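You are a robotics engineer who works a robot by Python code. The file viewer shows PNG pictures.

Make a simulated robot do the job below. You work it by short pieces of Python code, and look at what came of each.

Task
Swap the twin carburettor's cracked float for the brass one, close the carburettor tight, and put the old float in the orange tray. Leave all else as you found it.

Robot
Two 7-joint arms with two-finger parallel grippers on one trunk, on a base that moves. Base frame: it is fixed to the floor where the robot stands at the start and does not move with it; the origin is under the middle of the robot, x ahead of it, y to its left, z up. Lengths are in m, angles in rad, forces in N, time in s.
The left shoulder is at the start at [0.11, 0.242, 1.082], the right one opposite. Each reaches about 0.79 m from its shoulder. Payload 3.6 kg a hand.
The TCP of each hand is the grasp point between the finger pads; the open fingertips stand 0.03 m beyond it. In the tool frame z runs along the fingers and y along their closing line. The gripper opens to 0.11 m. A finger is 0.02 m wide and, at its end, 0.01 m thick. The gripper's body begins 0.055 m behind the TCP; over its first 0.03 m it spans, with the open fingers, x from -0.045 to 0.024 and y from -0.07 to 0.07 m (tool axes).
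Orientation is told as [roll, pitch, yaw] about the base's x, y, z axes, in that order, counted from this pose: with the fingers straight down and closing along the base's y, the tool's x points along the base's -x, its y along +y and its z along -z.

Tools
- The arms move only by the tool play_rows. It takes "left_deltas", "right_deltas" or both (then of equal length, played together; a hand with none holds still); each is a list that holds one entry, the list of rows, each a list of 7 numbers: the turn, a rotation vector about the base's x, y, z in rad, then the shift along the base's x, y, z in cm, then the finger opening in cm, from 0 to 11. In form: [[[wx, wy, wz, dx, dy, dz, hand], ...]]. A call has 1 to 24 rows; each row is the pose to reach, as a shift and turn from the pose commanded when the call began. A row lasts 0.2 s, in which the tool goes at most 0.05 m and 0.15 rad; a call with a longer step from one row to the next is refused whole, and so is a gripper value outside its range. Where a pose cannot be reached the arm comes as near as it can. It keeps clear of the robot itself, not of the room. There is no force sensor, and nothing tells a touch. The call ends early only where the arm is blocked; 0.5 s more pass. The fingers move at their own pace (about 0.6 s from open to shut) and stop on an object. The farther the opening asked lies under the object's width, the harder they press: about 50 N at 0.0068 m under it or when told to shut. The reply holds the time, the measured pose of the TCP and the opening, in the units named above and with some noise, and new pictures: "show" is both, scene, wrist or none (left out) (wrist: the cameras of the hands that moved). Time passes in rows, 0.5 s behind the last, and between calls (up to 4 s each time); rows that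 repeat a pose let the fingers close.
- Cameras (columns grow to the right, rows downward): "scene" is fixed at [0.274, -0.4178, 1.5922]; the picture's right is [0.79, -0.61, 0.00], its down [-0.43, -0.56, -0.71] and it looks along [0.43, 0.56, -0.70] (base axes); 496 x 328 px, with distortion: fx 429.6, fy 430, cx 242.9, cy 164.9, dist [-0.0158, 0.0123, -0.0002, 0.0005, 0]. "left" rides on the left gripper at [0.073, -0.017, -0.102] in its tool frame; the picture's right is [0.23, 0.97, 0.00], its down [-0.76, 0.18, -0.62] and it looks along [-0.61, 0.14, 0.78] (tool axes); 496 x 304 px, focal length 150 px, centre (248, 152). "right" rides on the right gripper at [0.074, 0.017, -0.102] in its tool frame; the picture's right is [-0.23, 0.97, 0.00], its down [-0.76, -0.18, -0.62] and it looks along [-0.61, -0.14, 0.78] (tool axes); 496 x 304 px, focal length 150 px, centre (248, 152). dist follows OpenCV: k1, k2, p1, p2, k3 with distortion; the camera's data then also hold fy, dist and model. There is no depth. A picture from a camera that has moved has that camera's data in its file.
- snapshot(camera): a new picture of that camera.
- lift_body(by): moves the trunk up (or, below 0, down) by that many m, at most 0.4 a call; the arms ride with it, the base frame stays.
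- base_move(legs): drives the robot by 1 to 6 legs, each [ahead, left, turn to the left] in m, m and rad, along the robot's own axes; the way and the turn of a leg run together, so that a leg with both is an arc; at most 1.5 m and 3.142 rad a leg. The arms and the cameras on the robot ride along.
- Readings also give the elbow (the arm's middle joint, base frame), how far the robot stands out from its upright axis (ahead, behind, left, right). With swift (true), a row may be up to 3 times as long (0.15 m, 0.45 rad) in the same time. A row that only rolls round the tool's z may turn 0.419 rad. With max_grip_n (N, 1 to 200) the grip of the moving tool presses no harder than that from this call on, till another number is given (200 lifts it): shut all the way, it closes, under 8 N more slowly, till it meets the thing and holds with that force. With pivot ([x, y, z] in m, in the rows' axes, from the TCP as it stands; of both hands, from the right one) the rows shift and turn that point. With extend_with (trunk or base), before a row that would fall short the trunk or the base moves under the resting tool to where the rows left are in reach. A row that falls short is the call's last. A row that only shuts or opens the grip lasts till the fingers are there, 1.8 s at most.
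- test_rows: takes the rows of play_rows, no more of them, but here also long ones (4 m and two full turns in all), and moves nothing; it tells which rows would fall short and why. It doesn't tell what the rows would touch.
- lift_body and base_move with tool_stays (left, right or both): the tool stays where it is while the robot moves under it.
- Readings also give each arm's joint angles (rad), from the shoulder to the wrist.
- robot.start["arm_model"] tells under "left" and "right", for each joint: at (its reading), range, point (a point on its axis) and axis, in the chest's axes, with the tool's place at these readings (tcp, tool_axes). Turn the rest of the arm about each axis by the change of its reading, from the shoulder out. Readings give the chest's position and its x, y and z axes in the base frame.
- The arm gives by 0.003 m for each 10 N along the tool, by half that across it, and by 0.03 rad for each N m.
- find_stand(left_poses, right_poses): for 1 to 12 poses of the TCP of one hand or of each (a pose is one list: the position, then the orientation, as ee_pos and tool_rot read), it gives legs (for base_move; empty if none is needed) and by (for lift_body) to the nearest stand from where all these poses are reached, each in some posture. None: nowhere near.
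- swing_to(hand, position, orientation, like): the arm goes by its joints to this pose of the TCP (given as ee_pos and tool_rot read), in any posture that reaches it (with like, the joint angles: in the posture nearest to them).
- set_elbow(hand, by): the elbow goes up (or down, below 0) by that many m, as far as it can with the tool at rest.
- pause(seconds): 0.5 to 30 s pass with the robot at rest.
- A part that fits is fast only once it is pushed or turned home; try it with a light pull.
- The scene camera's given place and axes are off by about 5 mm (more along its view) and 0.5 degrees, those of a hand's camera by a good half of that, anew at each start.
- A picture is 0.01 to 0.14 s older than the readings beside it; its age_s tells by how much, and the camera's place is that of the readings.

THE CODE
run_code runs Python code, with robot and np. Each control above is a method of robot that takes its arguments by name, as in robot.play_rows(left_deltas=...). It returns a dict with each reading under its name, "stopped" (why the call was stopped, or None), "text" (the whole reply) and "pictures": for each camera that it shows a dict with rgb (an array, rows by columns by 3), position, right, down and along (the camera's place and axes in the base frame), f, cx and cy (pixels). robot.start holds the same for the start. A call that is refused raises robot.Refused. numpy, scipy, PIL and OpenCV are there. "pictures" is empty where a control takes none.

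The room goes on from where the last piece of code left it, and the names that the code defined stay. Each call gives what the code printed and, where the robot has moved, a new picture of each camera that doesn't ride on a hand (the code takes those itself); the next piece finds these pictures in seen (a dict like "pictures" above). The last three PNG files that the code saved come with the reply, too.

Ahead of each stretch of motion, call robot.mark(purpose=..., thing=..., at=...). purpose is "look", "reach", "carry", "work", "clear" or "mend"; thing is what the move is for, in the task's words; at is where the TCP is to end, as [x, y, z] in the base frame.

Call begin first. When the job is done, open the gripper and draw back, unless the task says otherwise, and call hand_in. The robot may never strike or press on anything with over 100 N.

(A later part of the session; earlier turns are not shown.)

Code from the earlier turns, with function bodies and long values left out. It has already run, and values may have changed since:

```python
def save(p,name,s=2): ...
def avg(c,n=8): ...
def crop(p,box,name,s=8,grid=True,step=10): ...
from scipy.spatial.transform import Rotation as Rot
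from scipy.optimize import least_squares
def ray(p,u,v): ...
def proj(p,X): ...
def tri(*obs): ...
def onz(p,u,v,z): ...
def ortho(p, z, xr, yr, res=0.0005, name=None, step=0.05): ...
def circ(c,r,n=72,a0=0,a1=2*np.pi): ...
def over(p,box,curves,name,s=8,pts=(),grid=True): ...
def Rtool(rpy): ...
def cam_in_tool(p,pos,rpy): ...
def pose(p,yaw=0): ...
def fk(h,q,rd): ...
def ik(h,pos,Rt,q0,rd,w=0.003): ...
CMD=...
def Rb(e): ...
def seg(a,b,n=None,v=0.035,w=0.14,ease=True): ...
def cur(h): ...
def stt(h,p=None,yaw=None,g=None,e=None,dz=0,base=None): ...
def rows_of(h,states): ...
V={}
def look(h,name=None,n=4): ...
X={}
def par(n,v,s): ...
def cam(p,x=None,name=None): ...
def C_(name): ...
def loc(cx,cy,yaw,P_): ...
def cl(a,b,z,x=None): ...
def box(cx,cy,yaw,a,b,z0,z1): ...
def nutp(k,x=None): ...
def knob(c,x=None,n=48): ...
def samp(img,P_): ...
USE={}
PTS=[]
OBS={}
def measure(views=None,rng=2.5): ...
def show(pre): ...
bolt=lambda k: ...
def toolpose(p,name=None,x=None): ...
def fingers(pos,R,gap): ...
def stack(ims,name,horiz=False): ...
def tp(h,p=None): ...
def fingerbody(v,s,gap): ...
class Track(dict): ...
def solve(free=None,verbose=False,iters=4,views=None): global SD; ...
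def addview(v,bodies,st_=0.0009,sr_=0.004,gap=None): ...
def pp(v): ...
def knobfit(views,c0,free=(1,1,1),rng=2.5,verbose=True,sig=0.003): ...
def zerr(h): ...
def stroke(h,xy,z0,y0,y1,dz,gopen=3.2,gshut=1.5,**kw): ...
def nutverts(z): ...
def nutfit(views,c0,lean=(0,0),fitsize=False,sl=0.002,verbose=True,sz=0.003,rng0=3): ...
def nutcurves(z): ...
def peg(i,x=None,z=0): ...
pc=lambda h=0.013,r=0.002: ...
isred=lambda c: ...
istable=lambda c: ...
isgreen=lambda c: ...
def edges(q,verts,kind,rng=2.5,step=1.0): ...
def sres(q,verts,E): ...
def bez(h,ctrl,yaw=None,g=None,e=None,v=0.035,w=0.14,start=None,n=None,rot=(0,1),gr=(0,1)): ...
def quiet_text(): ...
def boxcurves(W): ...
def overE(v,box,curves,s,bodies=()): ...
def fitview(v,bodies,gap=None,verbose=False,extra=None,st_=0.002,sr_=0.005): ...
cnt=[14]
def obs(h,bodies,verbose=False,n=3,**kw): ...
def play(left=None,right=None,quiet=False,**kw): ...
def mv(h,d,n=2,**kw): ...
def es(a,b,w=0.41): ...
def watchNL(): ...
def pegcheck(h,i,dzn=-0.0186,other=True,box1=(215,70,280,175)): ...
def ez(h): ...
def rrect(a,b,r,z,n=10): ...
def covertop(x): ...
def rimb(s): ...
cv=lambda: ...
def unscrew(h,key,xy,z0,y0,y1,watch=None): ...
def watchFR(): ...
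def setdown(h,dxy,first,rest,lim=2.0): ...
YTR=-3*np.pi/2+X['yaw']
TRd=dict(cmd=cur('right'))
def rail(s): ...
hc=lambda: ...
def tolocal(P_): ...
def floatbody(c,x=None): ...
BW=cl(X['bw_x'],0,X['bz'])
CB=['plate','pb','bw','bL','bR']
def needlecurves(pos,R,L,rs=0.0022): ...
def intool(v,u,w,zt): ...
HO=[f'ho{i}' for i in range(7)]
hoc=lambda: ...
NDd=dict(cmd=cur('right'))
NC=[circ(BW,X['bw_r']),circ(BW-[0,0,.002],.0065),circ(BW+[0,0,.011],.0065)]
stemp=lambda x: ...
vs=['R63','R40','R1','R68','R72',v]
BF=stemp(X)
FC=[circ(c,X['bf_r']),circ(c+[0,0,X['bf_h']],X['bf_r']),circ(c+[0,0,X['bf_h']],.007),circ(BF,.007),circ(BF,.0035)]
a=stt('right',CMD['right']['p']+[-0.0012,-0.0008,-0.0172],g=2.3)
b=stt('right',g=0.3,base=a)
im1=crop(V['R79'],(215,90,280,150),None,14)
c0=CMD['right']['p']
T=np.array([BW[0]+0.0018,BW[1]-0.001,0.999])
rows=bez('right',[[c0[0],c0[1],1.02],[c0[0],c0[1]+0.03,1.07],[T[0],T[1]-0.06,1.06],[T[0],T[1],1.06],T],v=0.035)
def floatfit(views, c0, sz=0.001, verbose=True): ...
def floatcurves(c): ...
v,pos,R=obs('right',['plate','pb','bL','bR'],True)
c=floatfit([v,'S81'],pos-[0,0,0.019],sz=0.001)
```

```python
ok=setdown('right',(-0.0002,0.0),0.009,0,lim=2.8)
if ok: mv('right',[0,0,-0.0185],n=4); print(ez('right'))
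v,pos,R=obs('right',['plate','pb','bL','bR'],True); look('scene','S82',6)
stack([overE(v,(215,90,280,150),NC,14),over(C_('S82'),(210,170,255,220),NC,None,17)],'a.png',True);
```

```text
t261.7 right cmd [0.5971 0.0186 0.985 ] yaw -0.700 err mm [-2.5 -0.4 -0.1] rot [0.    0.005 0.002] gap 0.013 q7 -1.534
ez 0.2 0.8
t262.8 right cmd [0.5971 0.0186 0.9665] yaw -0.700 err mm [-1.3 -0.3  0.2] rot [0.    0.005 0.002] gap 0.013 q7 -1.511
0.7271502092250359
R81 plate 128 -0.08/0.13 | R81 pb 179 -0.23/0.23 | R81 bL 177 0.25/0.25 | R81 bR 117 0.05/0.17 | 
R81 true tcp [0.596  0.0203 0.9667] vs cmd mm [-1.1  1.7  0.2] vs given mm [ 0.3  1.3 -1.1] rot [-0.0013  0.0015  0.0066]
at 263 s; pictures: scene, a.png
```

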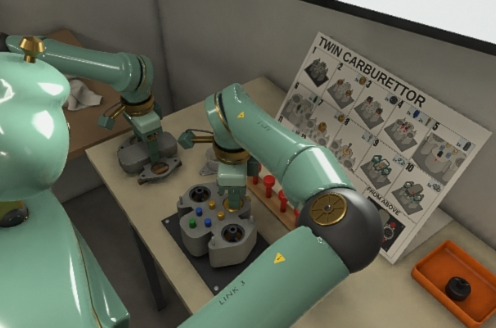

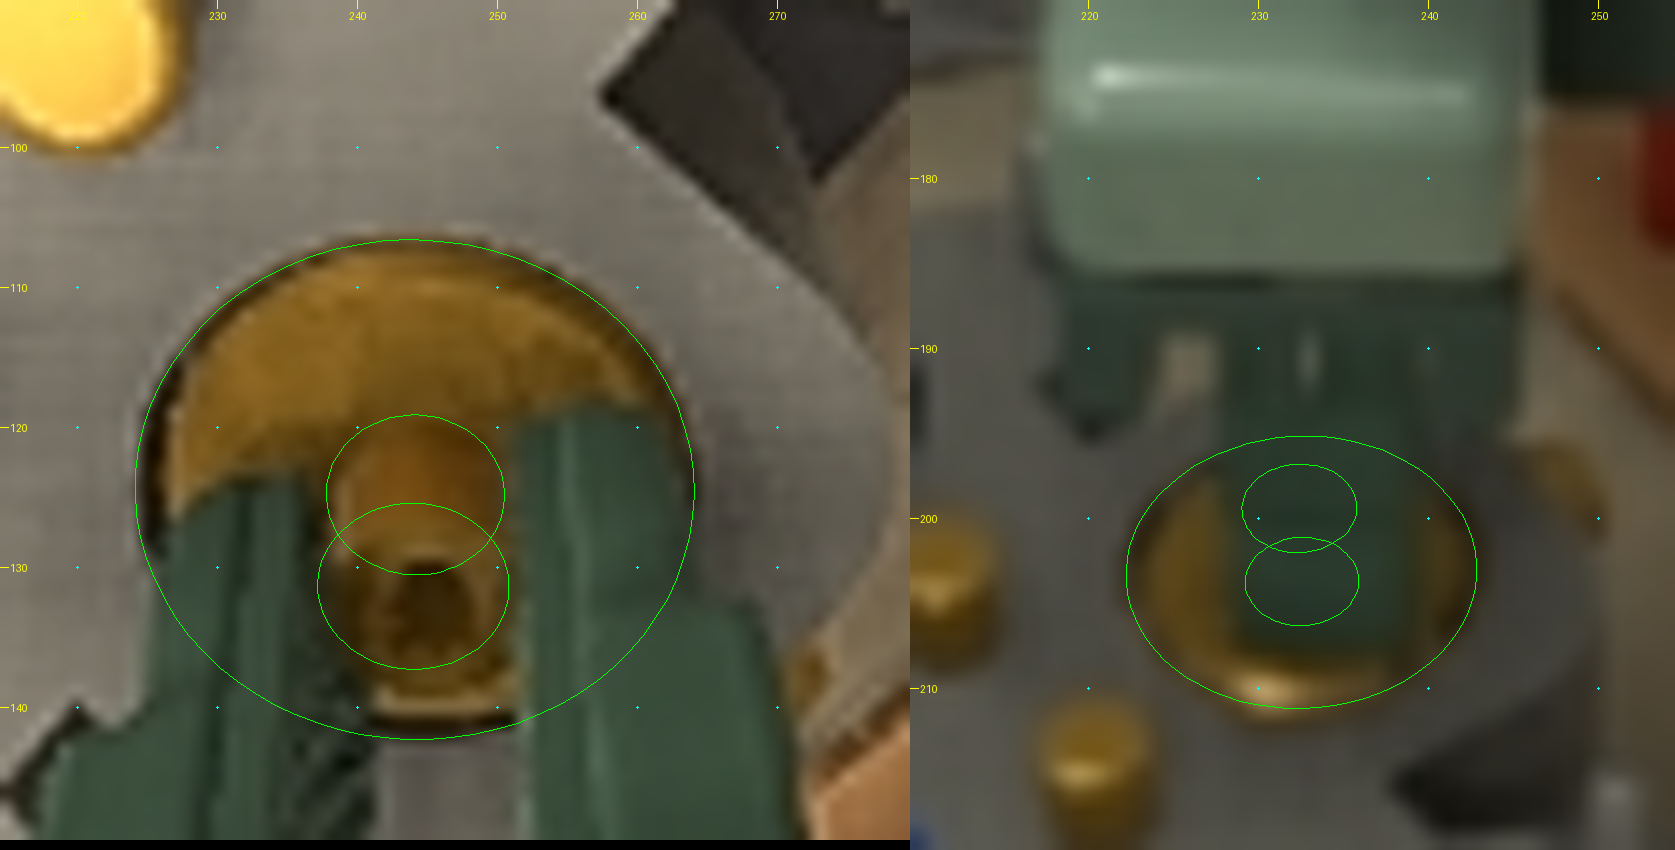

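```python
mv('right',[-0.0009,0,-0.0018],n=1); print(ez('right'))
robot.mark(purpose='clear',thing='brass float',at=[BW[0],BW[1],1.0])
play(right=[stt('right',g=2.6)])
v,pos,R=obs('right',CB); im1=overE(v,(215,95,280,155),NC+[circ(BW+[0,0,.011],.0035)],13)
NHt=np.array([X['ho6x'],X['ho6y'],X['ho_z']])
robot.mark(purpose='reach',thing='float needle',at=[NHt[0],NHt[1],0.914])
c0=CMD['right']['p']; T=NDd['cmd'][0]+[0,0,0.02]
rows=bez('right',[[c0[0],c0[1],1.04],[c0[0]-0.01,c0[1]-0.05,1.05],[T[0],T[1]+0.05,1.03],[T[0],T[1],1.01],T],v=0.04,g=3.0)
print(np.array([r[0] for r in rows]).round(3)[:6])
play(right=rows)
v,pos,R=obs('right',HO[:6],True); look('scene','S83',8)
HC=[circ(NHt,.003),circ([NHt[0],NHt[1],0.8935],.006),circ([NHt[0],NHt[1],0.8835],.006)]
stack([im1,overE(v,(220,100,275,150),HC+fingers(pos,R,0.03),15)],'a.png',True)
stack([crop(V['S76'],(215,185,250,220),None,20),over(C_('S83'),(215,185,250,220),NC,None,20)],'b.png',True);
```

```text
t263.4 right cmd [0.5962 0.0186 0.9647] yaw -0.700 err mm [-0.2  0.5  0.9] rot [0.    0.005 0.   ] gap 0.013 q7 -1.503
1.4431374843685285
t264.1 right cmd [0.5962 0.0186 0.9647] yaw -0.700 err mm [-1.  -0.   0.4] rot [0.002 0.004 0.005] gap 0.0261 q7 -1.501
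R82 true tcp [0.5948 0.0198 0.9642] vs cmd mm [-1.4  1.2 -0.5] vs given mm [ 0.8  1.1 -1. ] rot [0.0007 0.0022 0.0049]
[[ 0.596  0.016  0.986]
 [ 0.592  0.005  1.006]
 [ 0.586 -0.017  1.019]
 [ 0.577 -0.044  1.027]
 [ 0.567 -0.076  1.031]
 [ 0.556 -0.111  1.032]]
t267.5 right cmd [ 0.4884 -0.3462  0.9333] yaw -0.700 err mm [-0.5 -1.   0.5] rot [-0.001  0.002  0.004] gap 0.03 q7 -2.224
R83 ho1 32 0.38/0.38 | R83 ho2 52 0.11/0.13 | R83 ho3 45 0.11/0.15 | R83 ho4 36 0.24/0.24 | R83 ho5 43 0.23/0.23 | 
R83 true tcp [ 0.4888 -0.3462  0.9321] vs cmd mm [ 0.4 -0.  -1.2] vs given mm [ 2.2  0.4 -1.3] rot [-0.0008 -0.0012  0.0052]
at 268 s; pictures: scene, a.png, b.png
```

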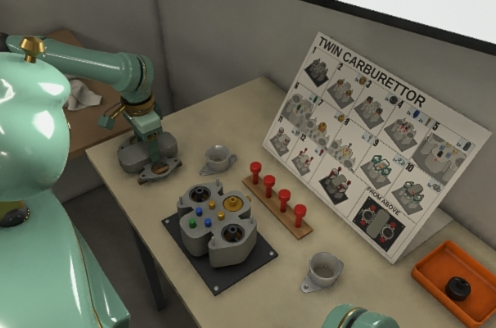

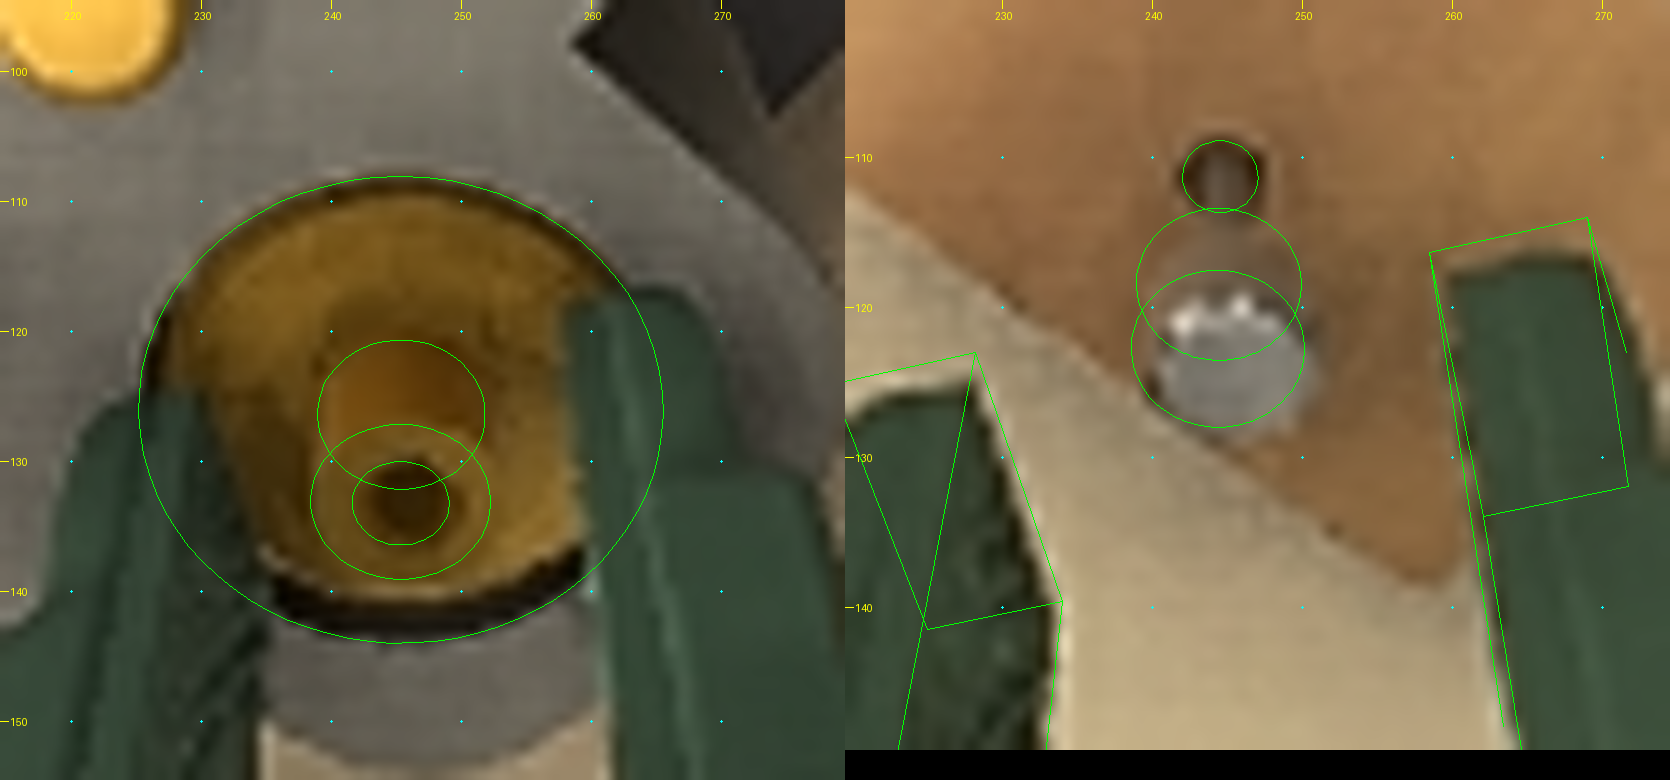

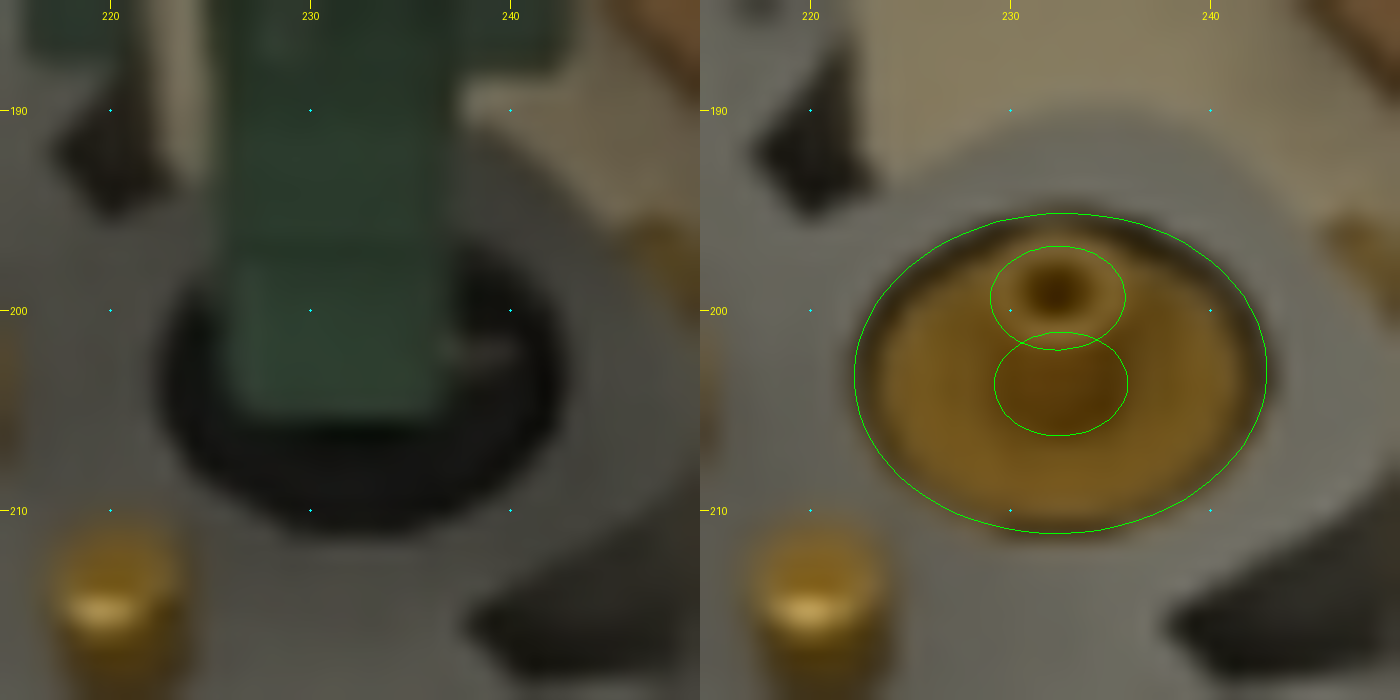

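```python
hd=onz(C_(v),245.3,123.9,0.894); print(hd,((hd-pos)*1000).round(1))
d=hd-pos
a=stt('right',CMD['right']['p']+[d[0]*0.8,d[1]*0.8,-0.0185],g=2.2); b=stt('right',g=0.3,base=a)
play(right=seg(cur('right'),a,n=3),quiet=True); play(right=[b])
v,pos,R=obs('right',HO[:6]); im1=overE(v,(225,105,268,145),HC[:1],18); zg=pos[2]
robot.mark(purpose='carry',thing='float needle into the brass float',at=[BW[0],BW[1],0.976])
c0=CMD['right']['p']; T=np.array([BW[0]+0.0018,BW[1]-0.0012,0.945+0.010+0.055])
up=seg(cur('right'),stt('right',dz=0.012),n=2,ease=False)
rows=up+bez('right',[[c0[0],c0[1],1.02],[c0[0]+0.01,c0[1]+0.05,1.06],[T[0]-0.01,T[1]-0.06,1.05],[T[0],T[1],1.05],T],v=0.04,start=up[-1])
print(np.array([r[0] for r in rows]).round(3)[-7:])
play(right=rows)
v,pos,R=obs('right',CB,True); look('scene','S85',8); print('bowl - tcp',((BW-pos)*1000).round(1))
ST=BW+[0,0,0.011]
stack([im1,overE(v,(225,100,268,145),[circ(ST,.0035),circ(ST,.007)],18)],'a.png',True); over(C_('S85'),(218,180,248,212),[circ(ST,.0035)],'b.png',25);
```

```text
[ 0.488  -0.3457  0.894 ] [ -0.8   0.5 -38.1]
t269.7 right cmd [ 0.4878 -0.3458  0.9148] yaw -0.700 err mm [-0.1 -1.3  0.4] rot [0.004 0.002 0.004] gap 0.011 q7 -2.196
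R84 true tcp [ 0.4874 -0.346   0.9153] vs cmd mm [-0.4 -0.2  0.5] vs given mm [ 1.6  0.6 -1. ] rot [ 0.0048 -0.0001  0.0061]
[[ 0.553 -0.13   1.045]
 [ 0.564 -0.095  1.046]
 [ 0.573 -0.063  1.044]
 [ 0.581 -0.035  1.042]
 [ 0.588 -0.01   1.037]
 [ 0.594  0.01   1.028]
 [ 0.596  0.019  1.01 ]]
t273.6 right cmd [0.5957 0.0194 1.01  ] yaw -0.700 err mm [-1.6 -0.4 -0.8] rot [0.002 0.004 0.004] gap 0.0109 q7 -1.58
R85 plate 131 -0.04/0.09 | R85 pb 140 -0.22/0.22 | R85 bw 82 0.06/0.09 | R85 bL 162 0.28/0.28 | R85 bR 100 0.05/0.10 | 
R85 true tcp [0.5942 0.0207 1.0084] vs cmd mm [-1.6  1.3 -1.6] vs given mm [ 1.   0.6 -1.4] rot [0.0025 0.0005 0.0059]
bowl - tcp [ -0.2  -0.1 -74.4]
at 274 s; pictures: scene, a.png, b.png
```

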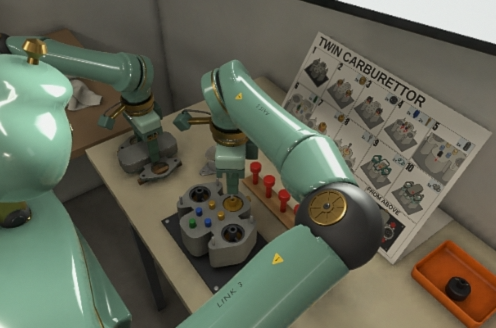

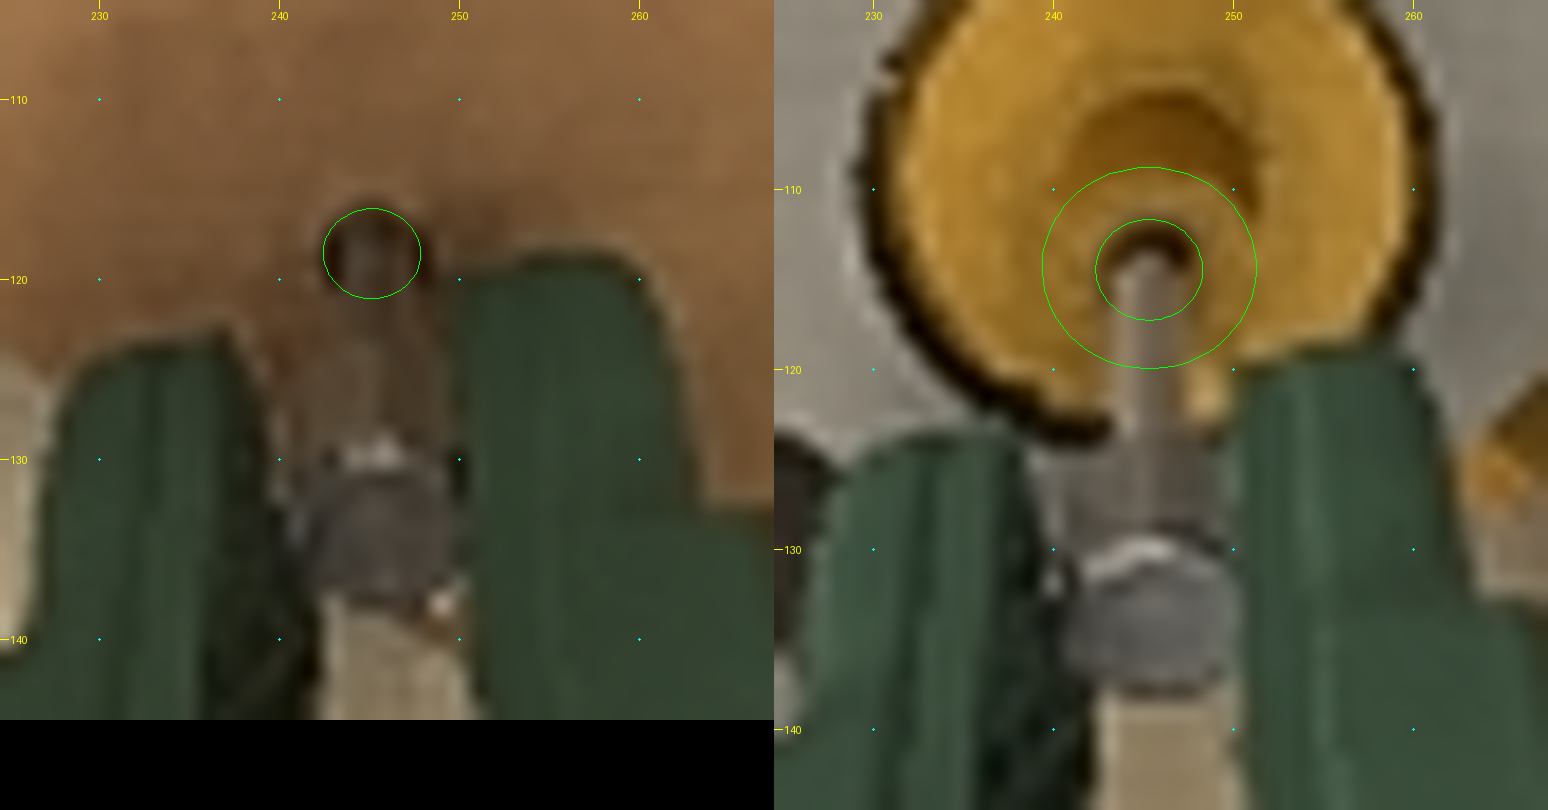

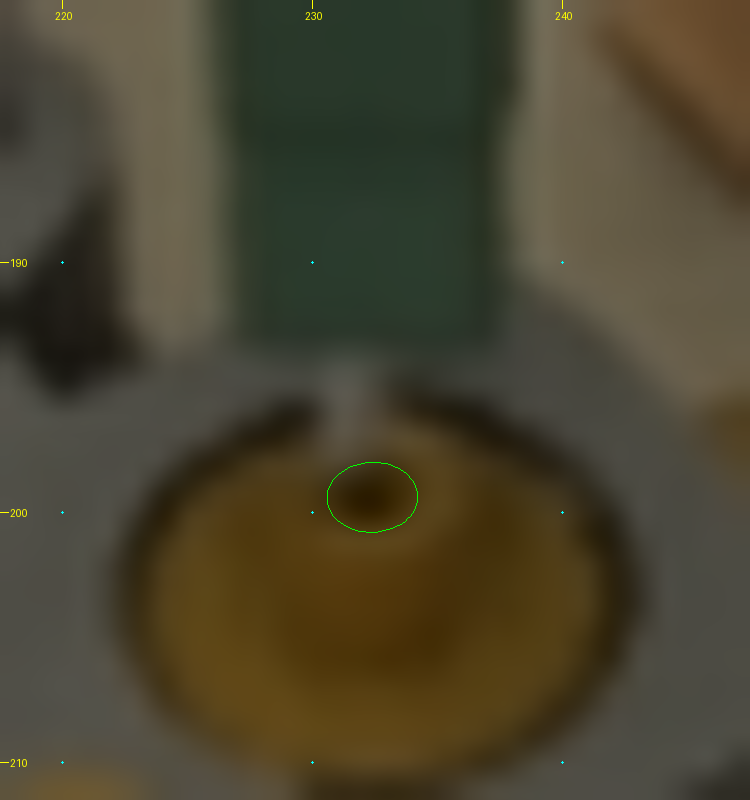

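```python
head_t=intool(v,245.5,133.6,0.0213); tip_t=intool(v,245.2,115.3,0.0553); print(head_t.round(4),tip_t.round(4))
print('tri tip',tri((C_(v),245.2,115.3),(C_('S85'),231.3,196.3)),pos+R@tip_t)
bore=onz(C_(v),245.4,114.2,0.945); print('bore',bore)
ax=R@(tip_t-head_t); ax/=np.linalg.norm(ax); rv=np.cross(ax,[0,0,-1]); print('tilt',rv)
dR=Rot.from_rotvec(rv*0.9); Rn=dR.as_matrix()@R
goal=np.array([bore[0],bore[1],0.945+0.006])-Rn@tip_t
enew=(dR*Rb(CMD['right']['e'])).as_euler('xyz')
play(right=seg(cur('right'),stt('right',CMD['right']['p']+(goal-pos),e=enew),n=3))
v,pos,R=obs('right',CB,True); look('scene','S86',8); tip=pos+R@tip_t; print('bore - tip',((bore-tip)*1000).round(1))
stack([overE(v,(225,100,268,145),[circ(bore,.0035),circ(tip,.0022)],18),over(C_('S86'),(218,180,248,212),[circ(bore,.0035),circ(tip,.0022)],None,25)],'a.png',True);
```

```text
[-0.0005 -0.0002  0.0213] [0.0027 0.0002 0.0553]
tri tip (array([0.5924, 0.0226, 0.9529]), array([ 0.1,  0.1, -0.3,  0.2])) [0.59217136 0.02269598 0.95306702]
bore [0.5937 0.021  0.945 ]
tilt [-0.07056317 -0.06467151 -0.        ]
t274.6 right cmd [0.594  0.0212 1.008 ] yaw -0.700 err mm [-0.7  0.3 -1.3] rot [ 0.006 -0.003  0.003] gap 0.0109 q7 -1.543
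R86 plate 109 -0.05/0.07 | R86 pb 153 -0.22/0.22 | R86 bw 87 0.06/0.09 | R86 bL 158 0.30/0.30 | R86 bR 99 0.02/0.11 | 
R86 true tcp [0.592  0.0226 1.0065] vs cmd mm [-2.1  1.4 -1.5] vs given mm [ 0.4  1.1 -1.7] rot [ 0.0054 -0.0036  0.0054]
bore - tip [ 0.3 -0.3 -6.2]
at 275 s; pictures: scene, a.png
```

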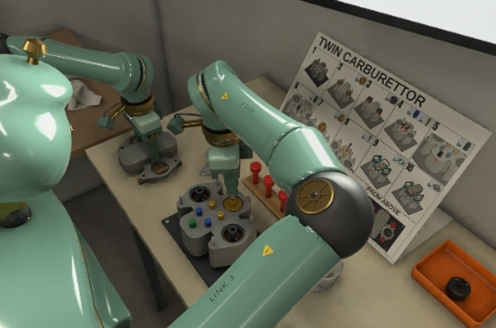

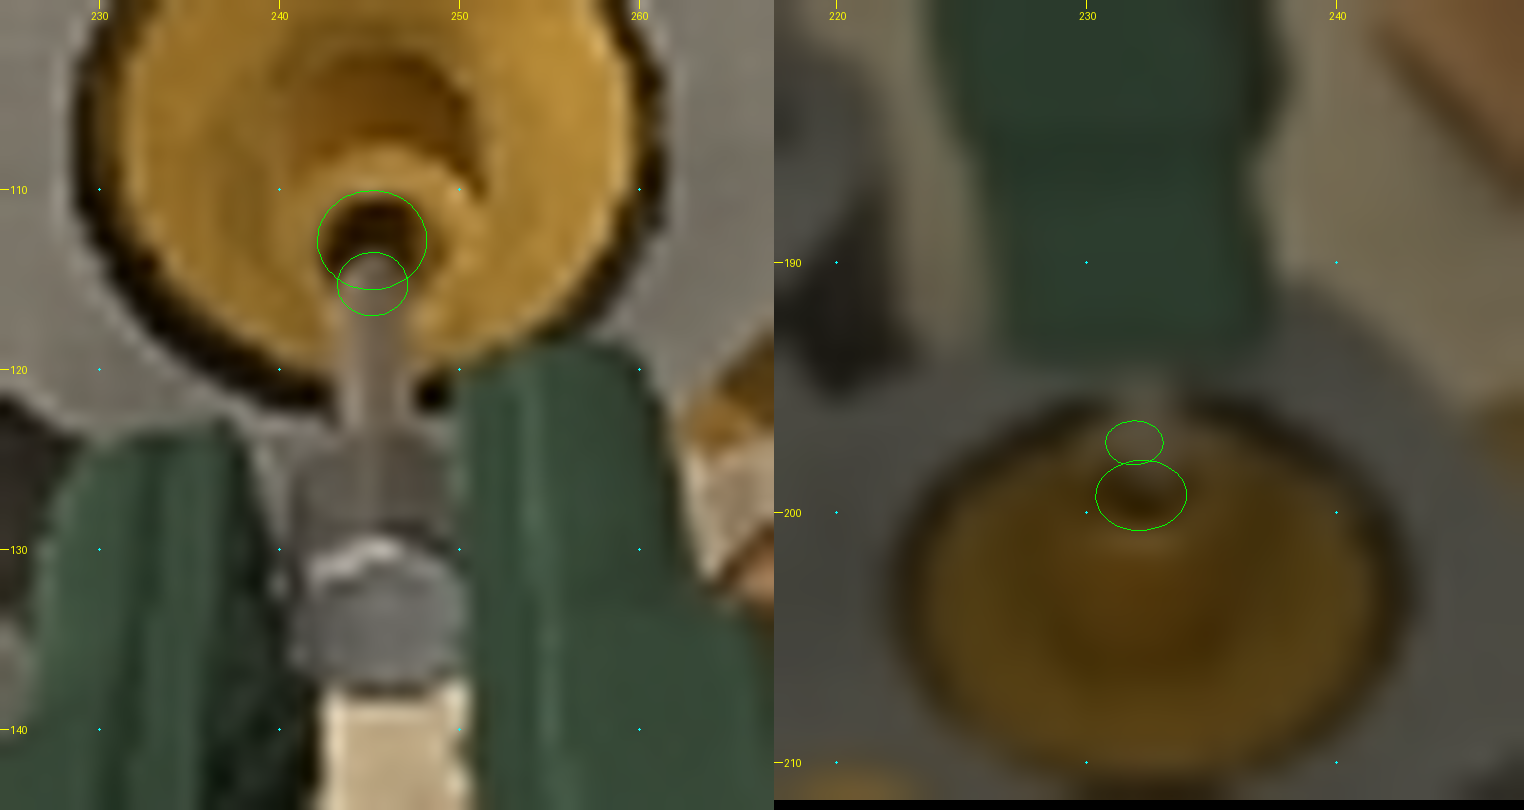

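```python
ok=setdown('right',(0.0001,-0.0002),0.011,0,lim=2.8)
if ok: mv('right',[0,0,-0.0192],n=4); print(ez('right'))
v,pos,R=obs('right',CB,True); print('head top',pos+R@head_t)
overE(v,(215,95,280,155),[circ(BW+[0,0,.011],.006),circ(BW+[0,0,.021],.006)],13).save('a.png')
```

```text
t275.6 right cmd [0.5941 0.021  0.997 ] yaw -0.700 err mm [-1.1 -1.1  0.1] rot [ 0.007 -0.001  0.003] gap 0.0109 q7 -1.524
ez -0.5 0.3
t277.0 right cmd [0.5941 0.021  0.9778] yaw -0.700 err mm [-0.3  0.8  0.8] rot [ 0.007 -0.001  0.003] gap 0.0109 q7 -1.491
0.5690461401540725
R87 plate 105 -0.07/0.09 | R87 pb 168 -0.23/0.23 | R87 bw 71 0.14/0.19 | R87 bL 171 0.32/0.32 | R87 bR 107 0.01/0.13 | 
R87 true tcp [0.5928 0.0217 0.9777] vs cmd mm [-1.3  0.7 -0.1] vs given mm [ 0.8  1.  -0.4] rot [ 0.0052 -0.0017  0.0057]
head top [0.59431683 0.02004047 0.95652288]
at 277 s; pictures: scene, a.png
```

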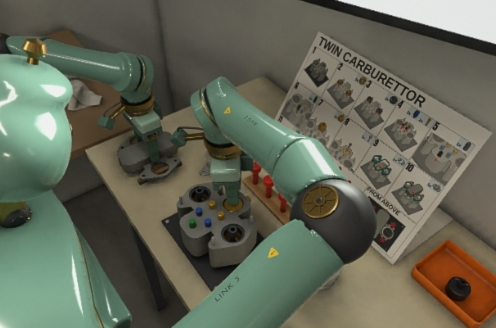

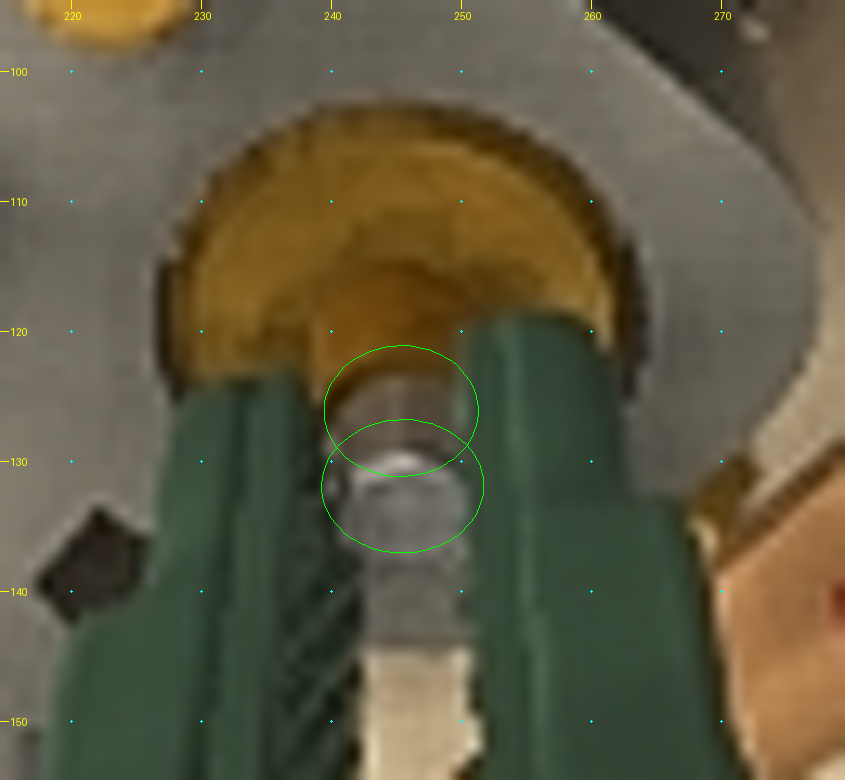

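```python
mv('right',[0,0,-0.002],n=1); print(ez('right'))
robot.mark(purpose='clear',thing='float needle',at=[BW[0],BW[1],1.02])
play(right=[stt('right',g=2.8)],max_grip_n=200)
v,pos,R=obs('right',CB); im1=overE(v,(215,95,280,155),[circ(BW+[0,0,.011],.006),circ(BW+[0,0,.021],.006)],12)
robot.mark(purpose='reach',thing='right trumpet',at=[0.66,-0.17,0.909])
c0=CMD['right']['p']; T=TRd['cmd'][0]+[0,0,0.022]
rows=bez('right',[[c0[0],c0[1],1.04],[c0[0]+0.01,c0[1]-0.04,1.05],[T[0],T[1],1.04],[T[0],T[1],1.0],T],e=[0,0,YTR],g=7.4,w=0.42,rot=(0.12,0.95),gr=(0.2,0.7))
print(np.array([r[0] for r in rows]).round(3))
play(right=rows,swift=True)
look('scene','S89',10)
stack([im1,crop(V['S68'],(170,170,260,260),None,8),crop(V['S89'],(170,170,260,260),None,8)],'a.png',True)
vl,pos,R=obs('left',['plate','h1','h2']); stack([crop(V['L67'],(150,20,340,170),None,5),crop(V[vl],(150,20,340,170),None,5)],'b.png',True);
crop(V['S89'],(110,120,195,195),'c.png',12);
```

```text
t277.6 right cmd [0.5941 0.021  0.9758] yaw -0.700 err mm [-0.8 -0.8  1.3] rot [ 0.006 -0.003  0.003] gap 0.0109 q7 -1.485
1.5337135238038813
t278.6 right cmd [0.5941 0.021  0.9758] yaw -0.700 err mm [-1.9 -1.1  0.6] rot [-0.004  0.005  0.001] gap 0.0277 q7 -1.494
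R88 true tcp [0.5921 0.0217 0.976 ] vs cmd mm [-2.   0.6  0.3] vs given mm [ 0.3  1.9 -1.8] rot [-0.0018  0.003   0.0056]
[[ 0.594  0.02   0.989]
 [ 0.595  0.017  1.003]
 [ 0.598  0.008  1.015]
 [ 0.602 -0.006  1.025]
 [ 0.608 -0.024  1.031]
 [ 0.615 -0.044  1.034]
 [ 0.623 -0.066  1.034]
 [ 0.631 -0.089  1.031]
 [ 0.639 -0.111  1.026]
 [ 0.646 -0.131  1.017]
 [ 0.652 -0.148  1.005]
 [ 0.656 -0.16   0.99 ]
 [ 0.659 -0.167  0.973]
 [ 0.66  -0.169  0.958]
 [ 0.66  -0.17   0.944]
 [ 0.66  -0.17   0.931]]
t282.3 right cmd [ 0.66   -0.17    0.9307] yaw -4.761 err mm [-2.5 -0.5 -1.8] rot [-0.004 -0.005 -0.002] gap 0.0736 q7 2.133
L89 true tcp [0.5585 0.3125 0.9062] vs cmd mm [-2.9  1.3  1.7] vs given mm [-1.8  1.4  1.4] rot [ 0.0022  0.0017 -0.0028]
at 282 s; pictures: scene, b.png, c.png
```

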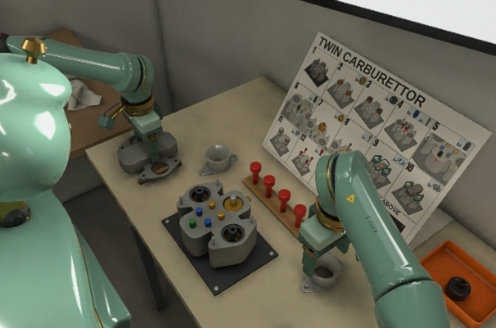

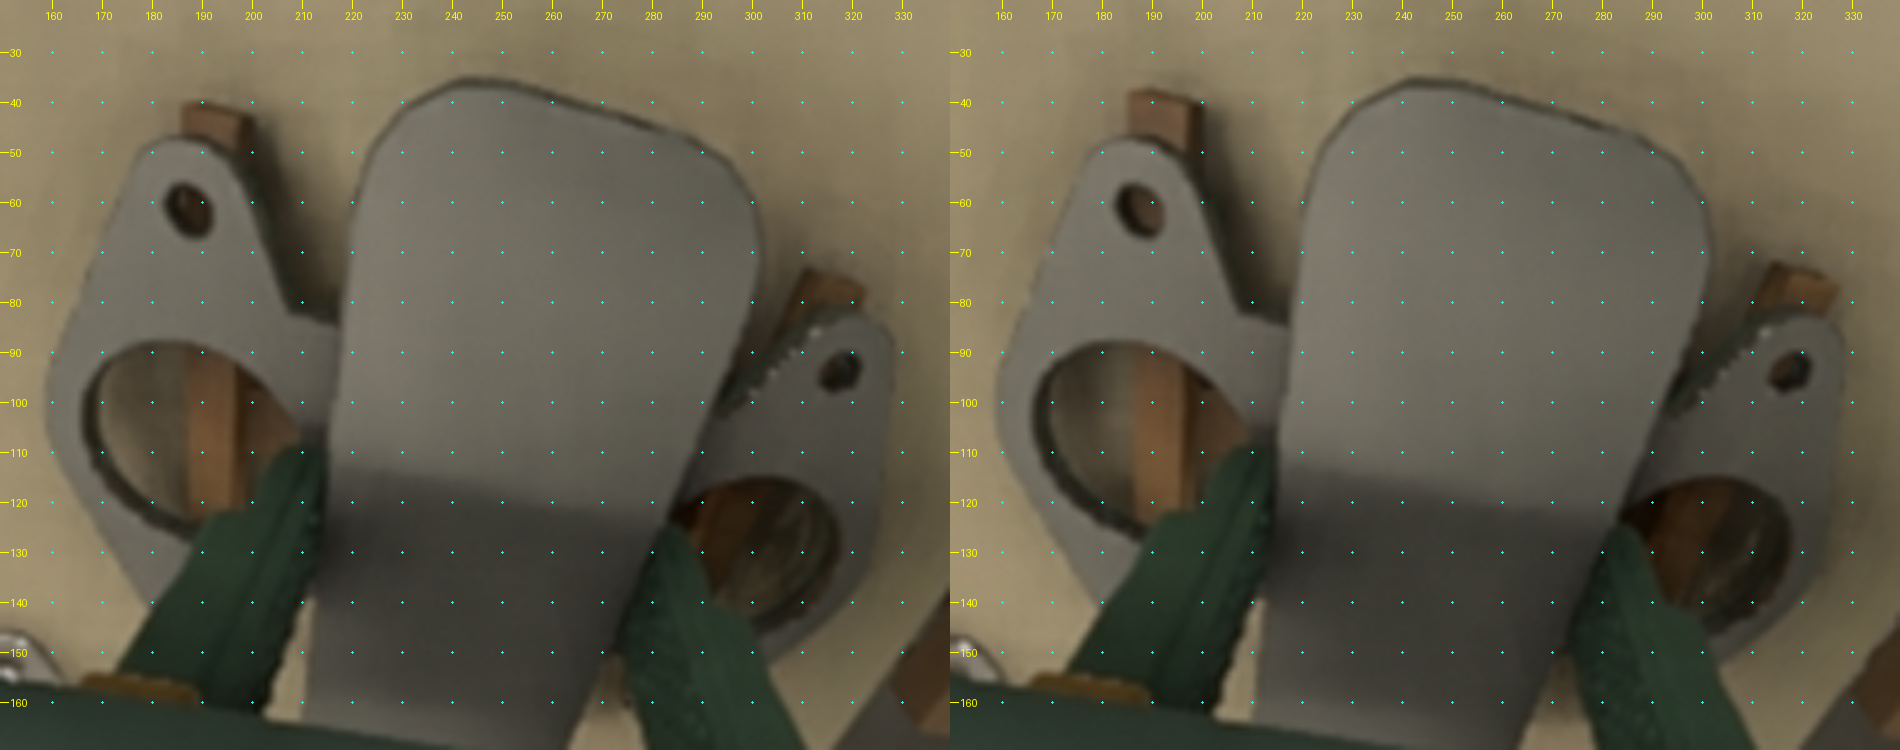

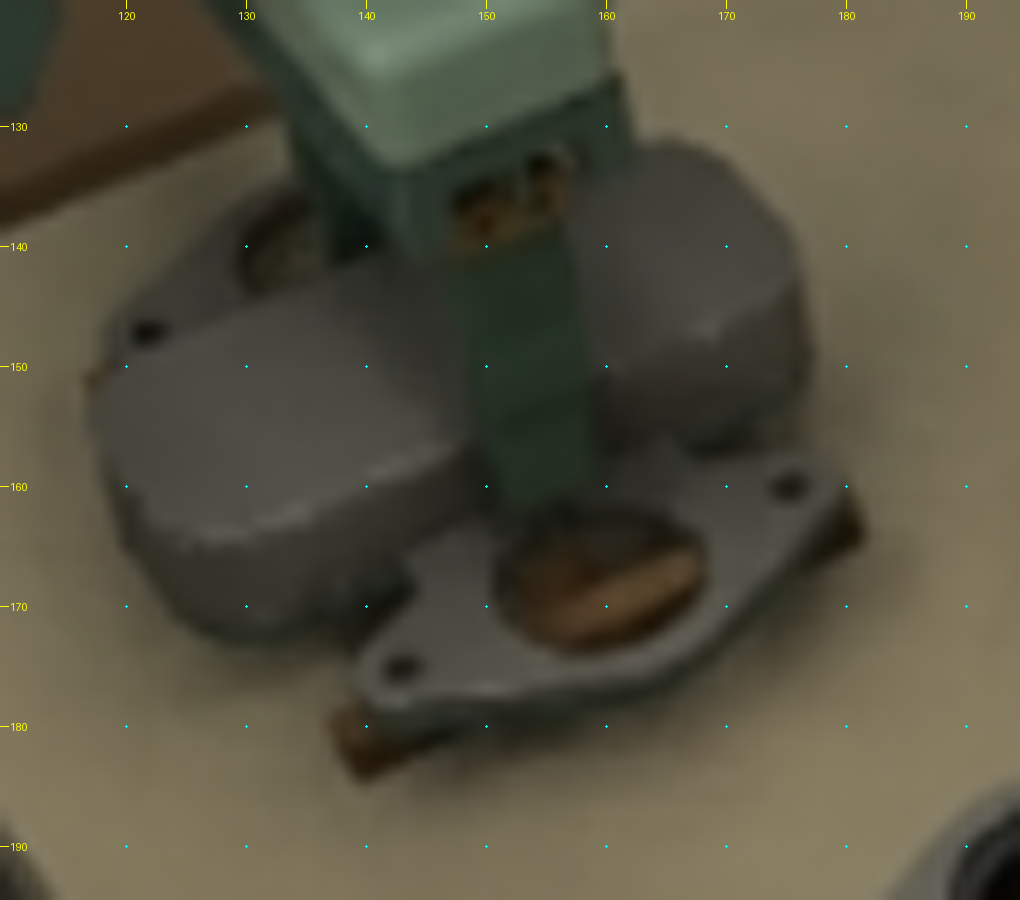

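View /workdir/runs/start0/a.png

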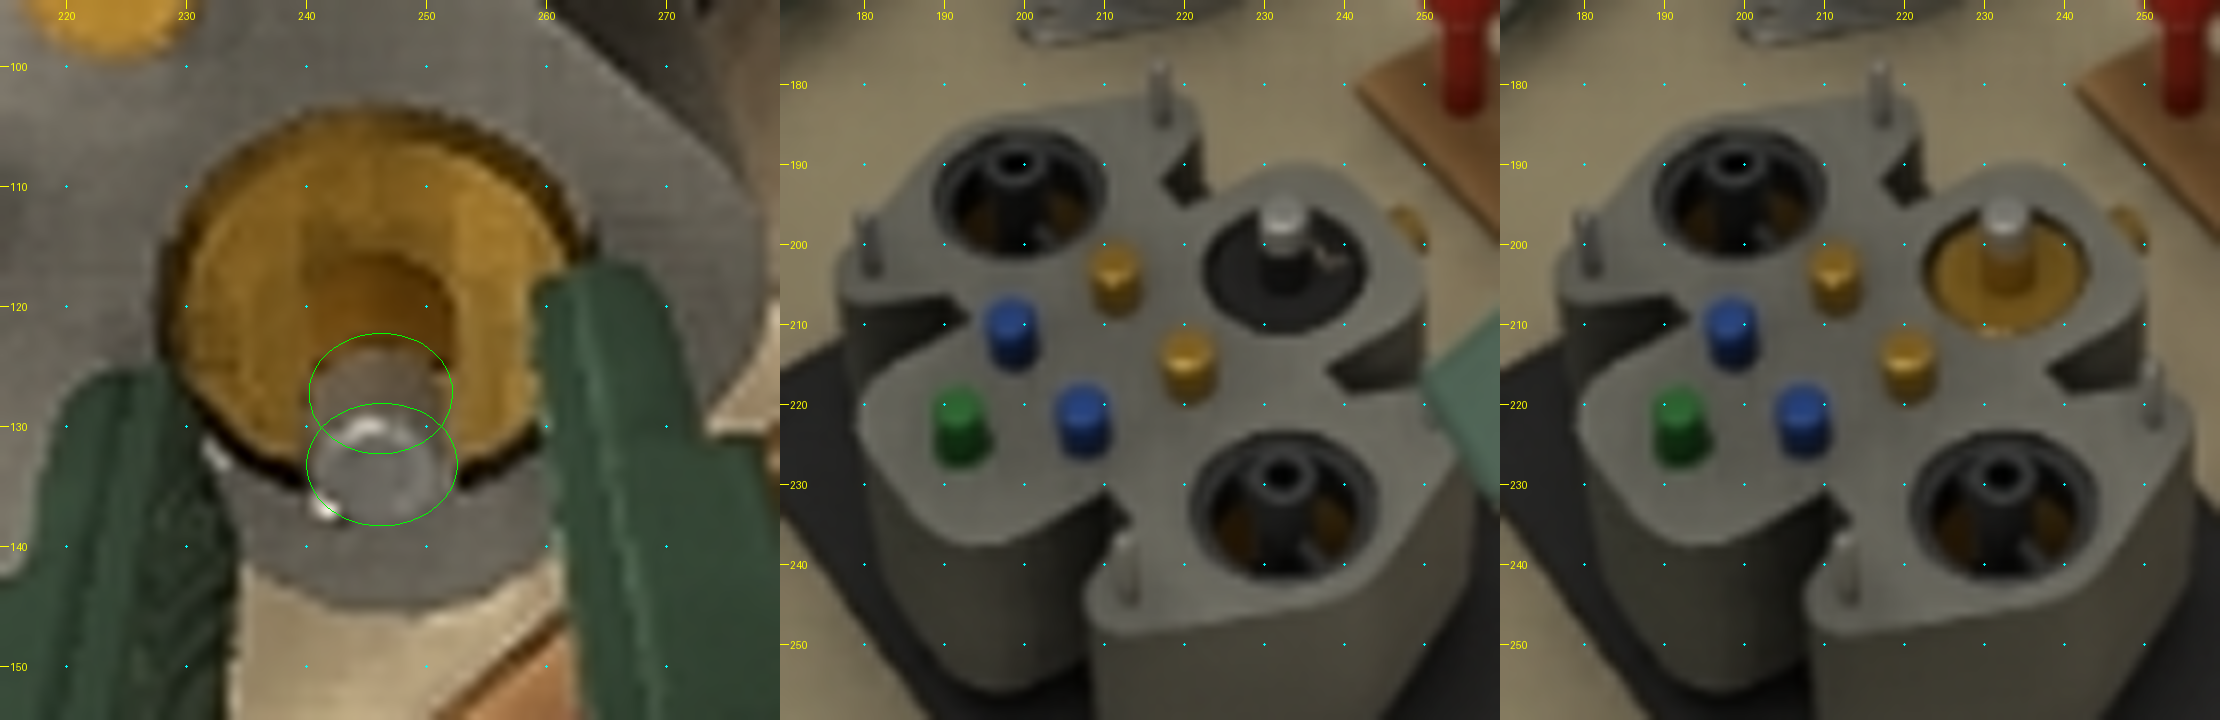

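```python
robot.mark(purpose='carry',thing='carburettor cover with gasket onto the studs',at=[0.5542,0.0225,0.977])
c0=CMD['left']['p']; T=np.array([0.5560,0.0215,1.003])
rows=bez('left',[[c0[0],c0[1],0.99],[c0[0],c0[1],1.06],[0.557,0.17,1.035],[T[0],T[1],1.05],T],v=0.028)
print(np.array([r[0] for r in rows]).round(3))
```

```text
[[0.561 0.311 0.919]
 [0.561 0.311 0.934]
 [0.561 0.309 0.95 ]
 [0.561 0.306 0.968]
 [0.561 0.298 0.986]
 [0.561 0.285 1.004]
 [0.56  0.265 1.017]
 [0.56  0.242 1.027]
 [0.559 0.216 1.032]
 [0.559 0.19  1.036]
 [0.558 0.164 1.037]
 [0.558 0.139 1.038]
 [0.557 0.115 1.037]
 [0.557 0.093 1.035]
 [0.557 0.073 1.032]
 [0.556 0.056 1.029]
 [0.556 0.04  1.024]
 [0.556 0.027 1.016]
 [0.556 0.022 1.003]]
at 282 s; pictures: none, as the robot has not moved
```

```python
import inspect
robot.mark(purpose='carry',thing='carburettor cover with gasket: back on the studs',at=[0.556,0.0215,0.9765])
play(left=rows)
cnt[0]+=1; nm='L%d'%cnt[0]; look('left',nm,4); print(nm); save(V[nm],'a.png',3)
cnt[0]+=1; ns='S%d'%cnt[0]; look('scene',ns,4); print(ns)
u,w=proj(C_(ns),np.array([0.5542,0.0225,0.95])).astype(int); print(u,w)
crop(V[ns],(u-70,w-60,u+70,w+50),'b.png',9,grid=False)
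```

```text
t286.5 left cmd [0.556  0.0215 1.003 ] yaw -0.049 err mm [-1.1 -0.2  0. ] rot [0.002 0.002 0.004] gap 0.0595 q7 2.014
L90
S91
214 207
at 287 s; pictures: scene, a.png, b.png
```

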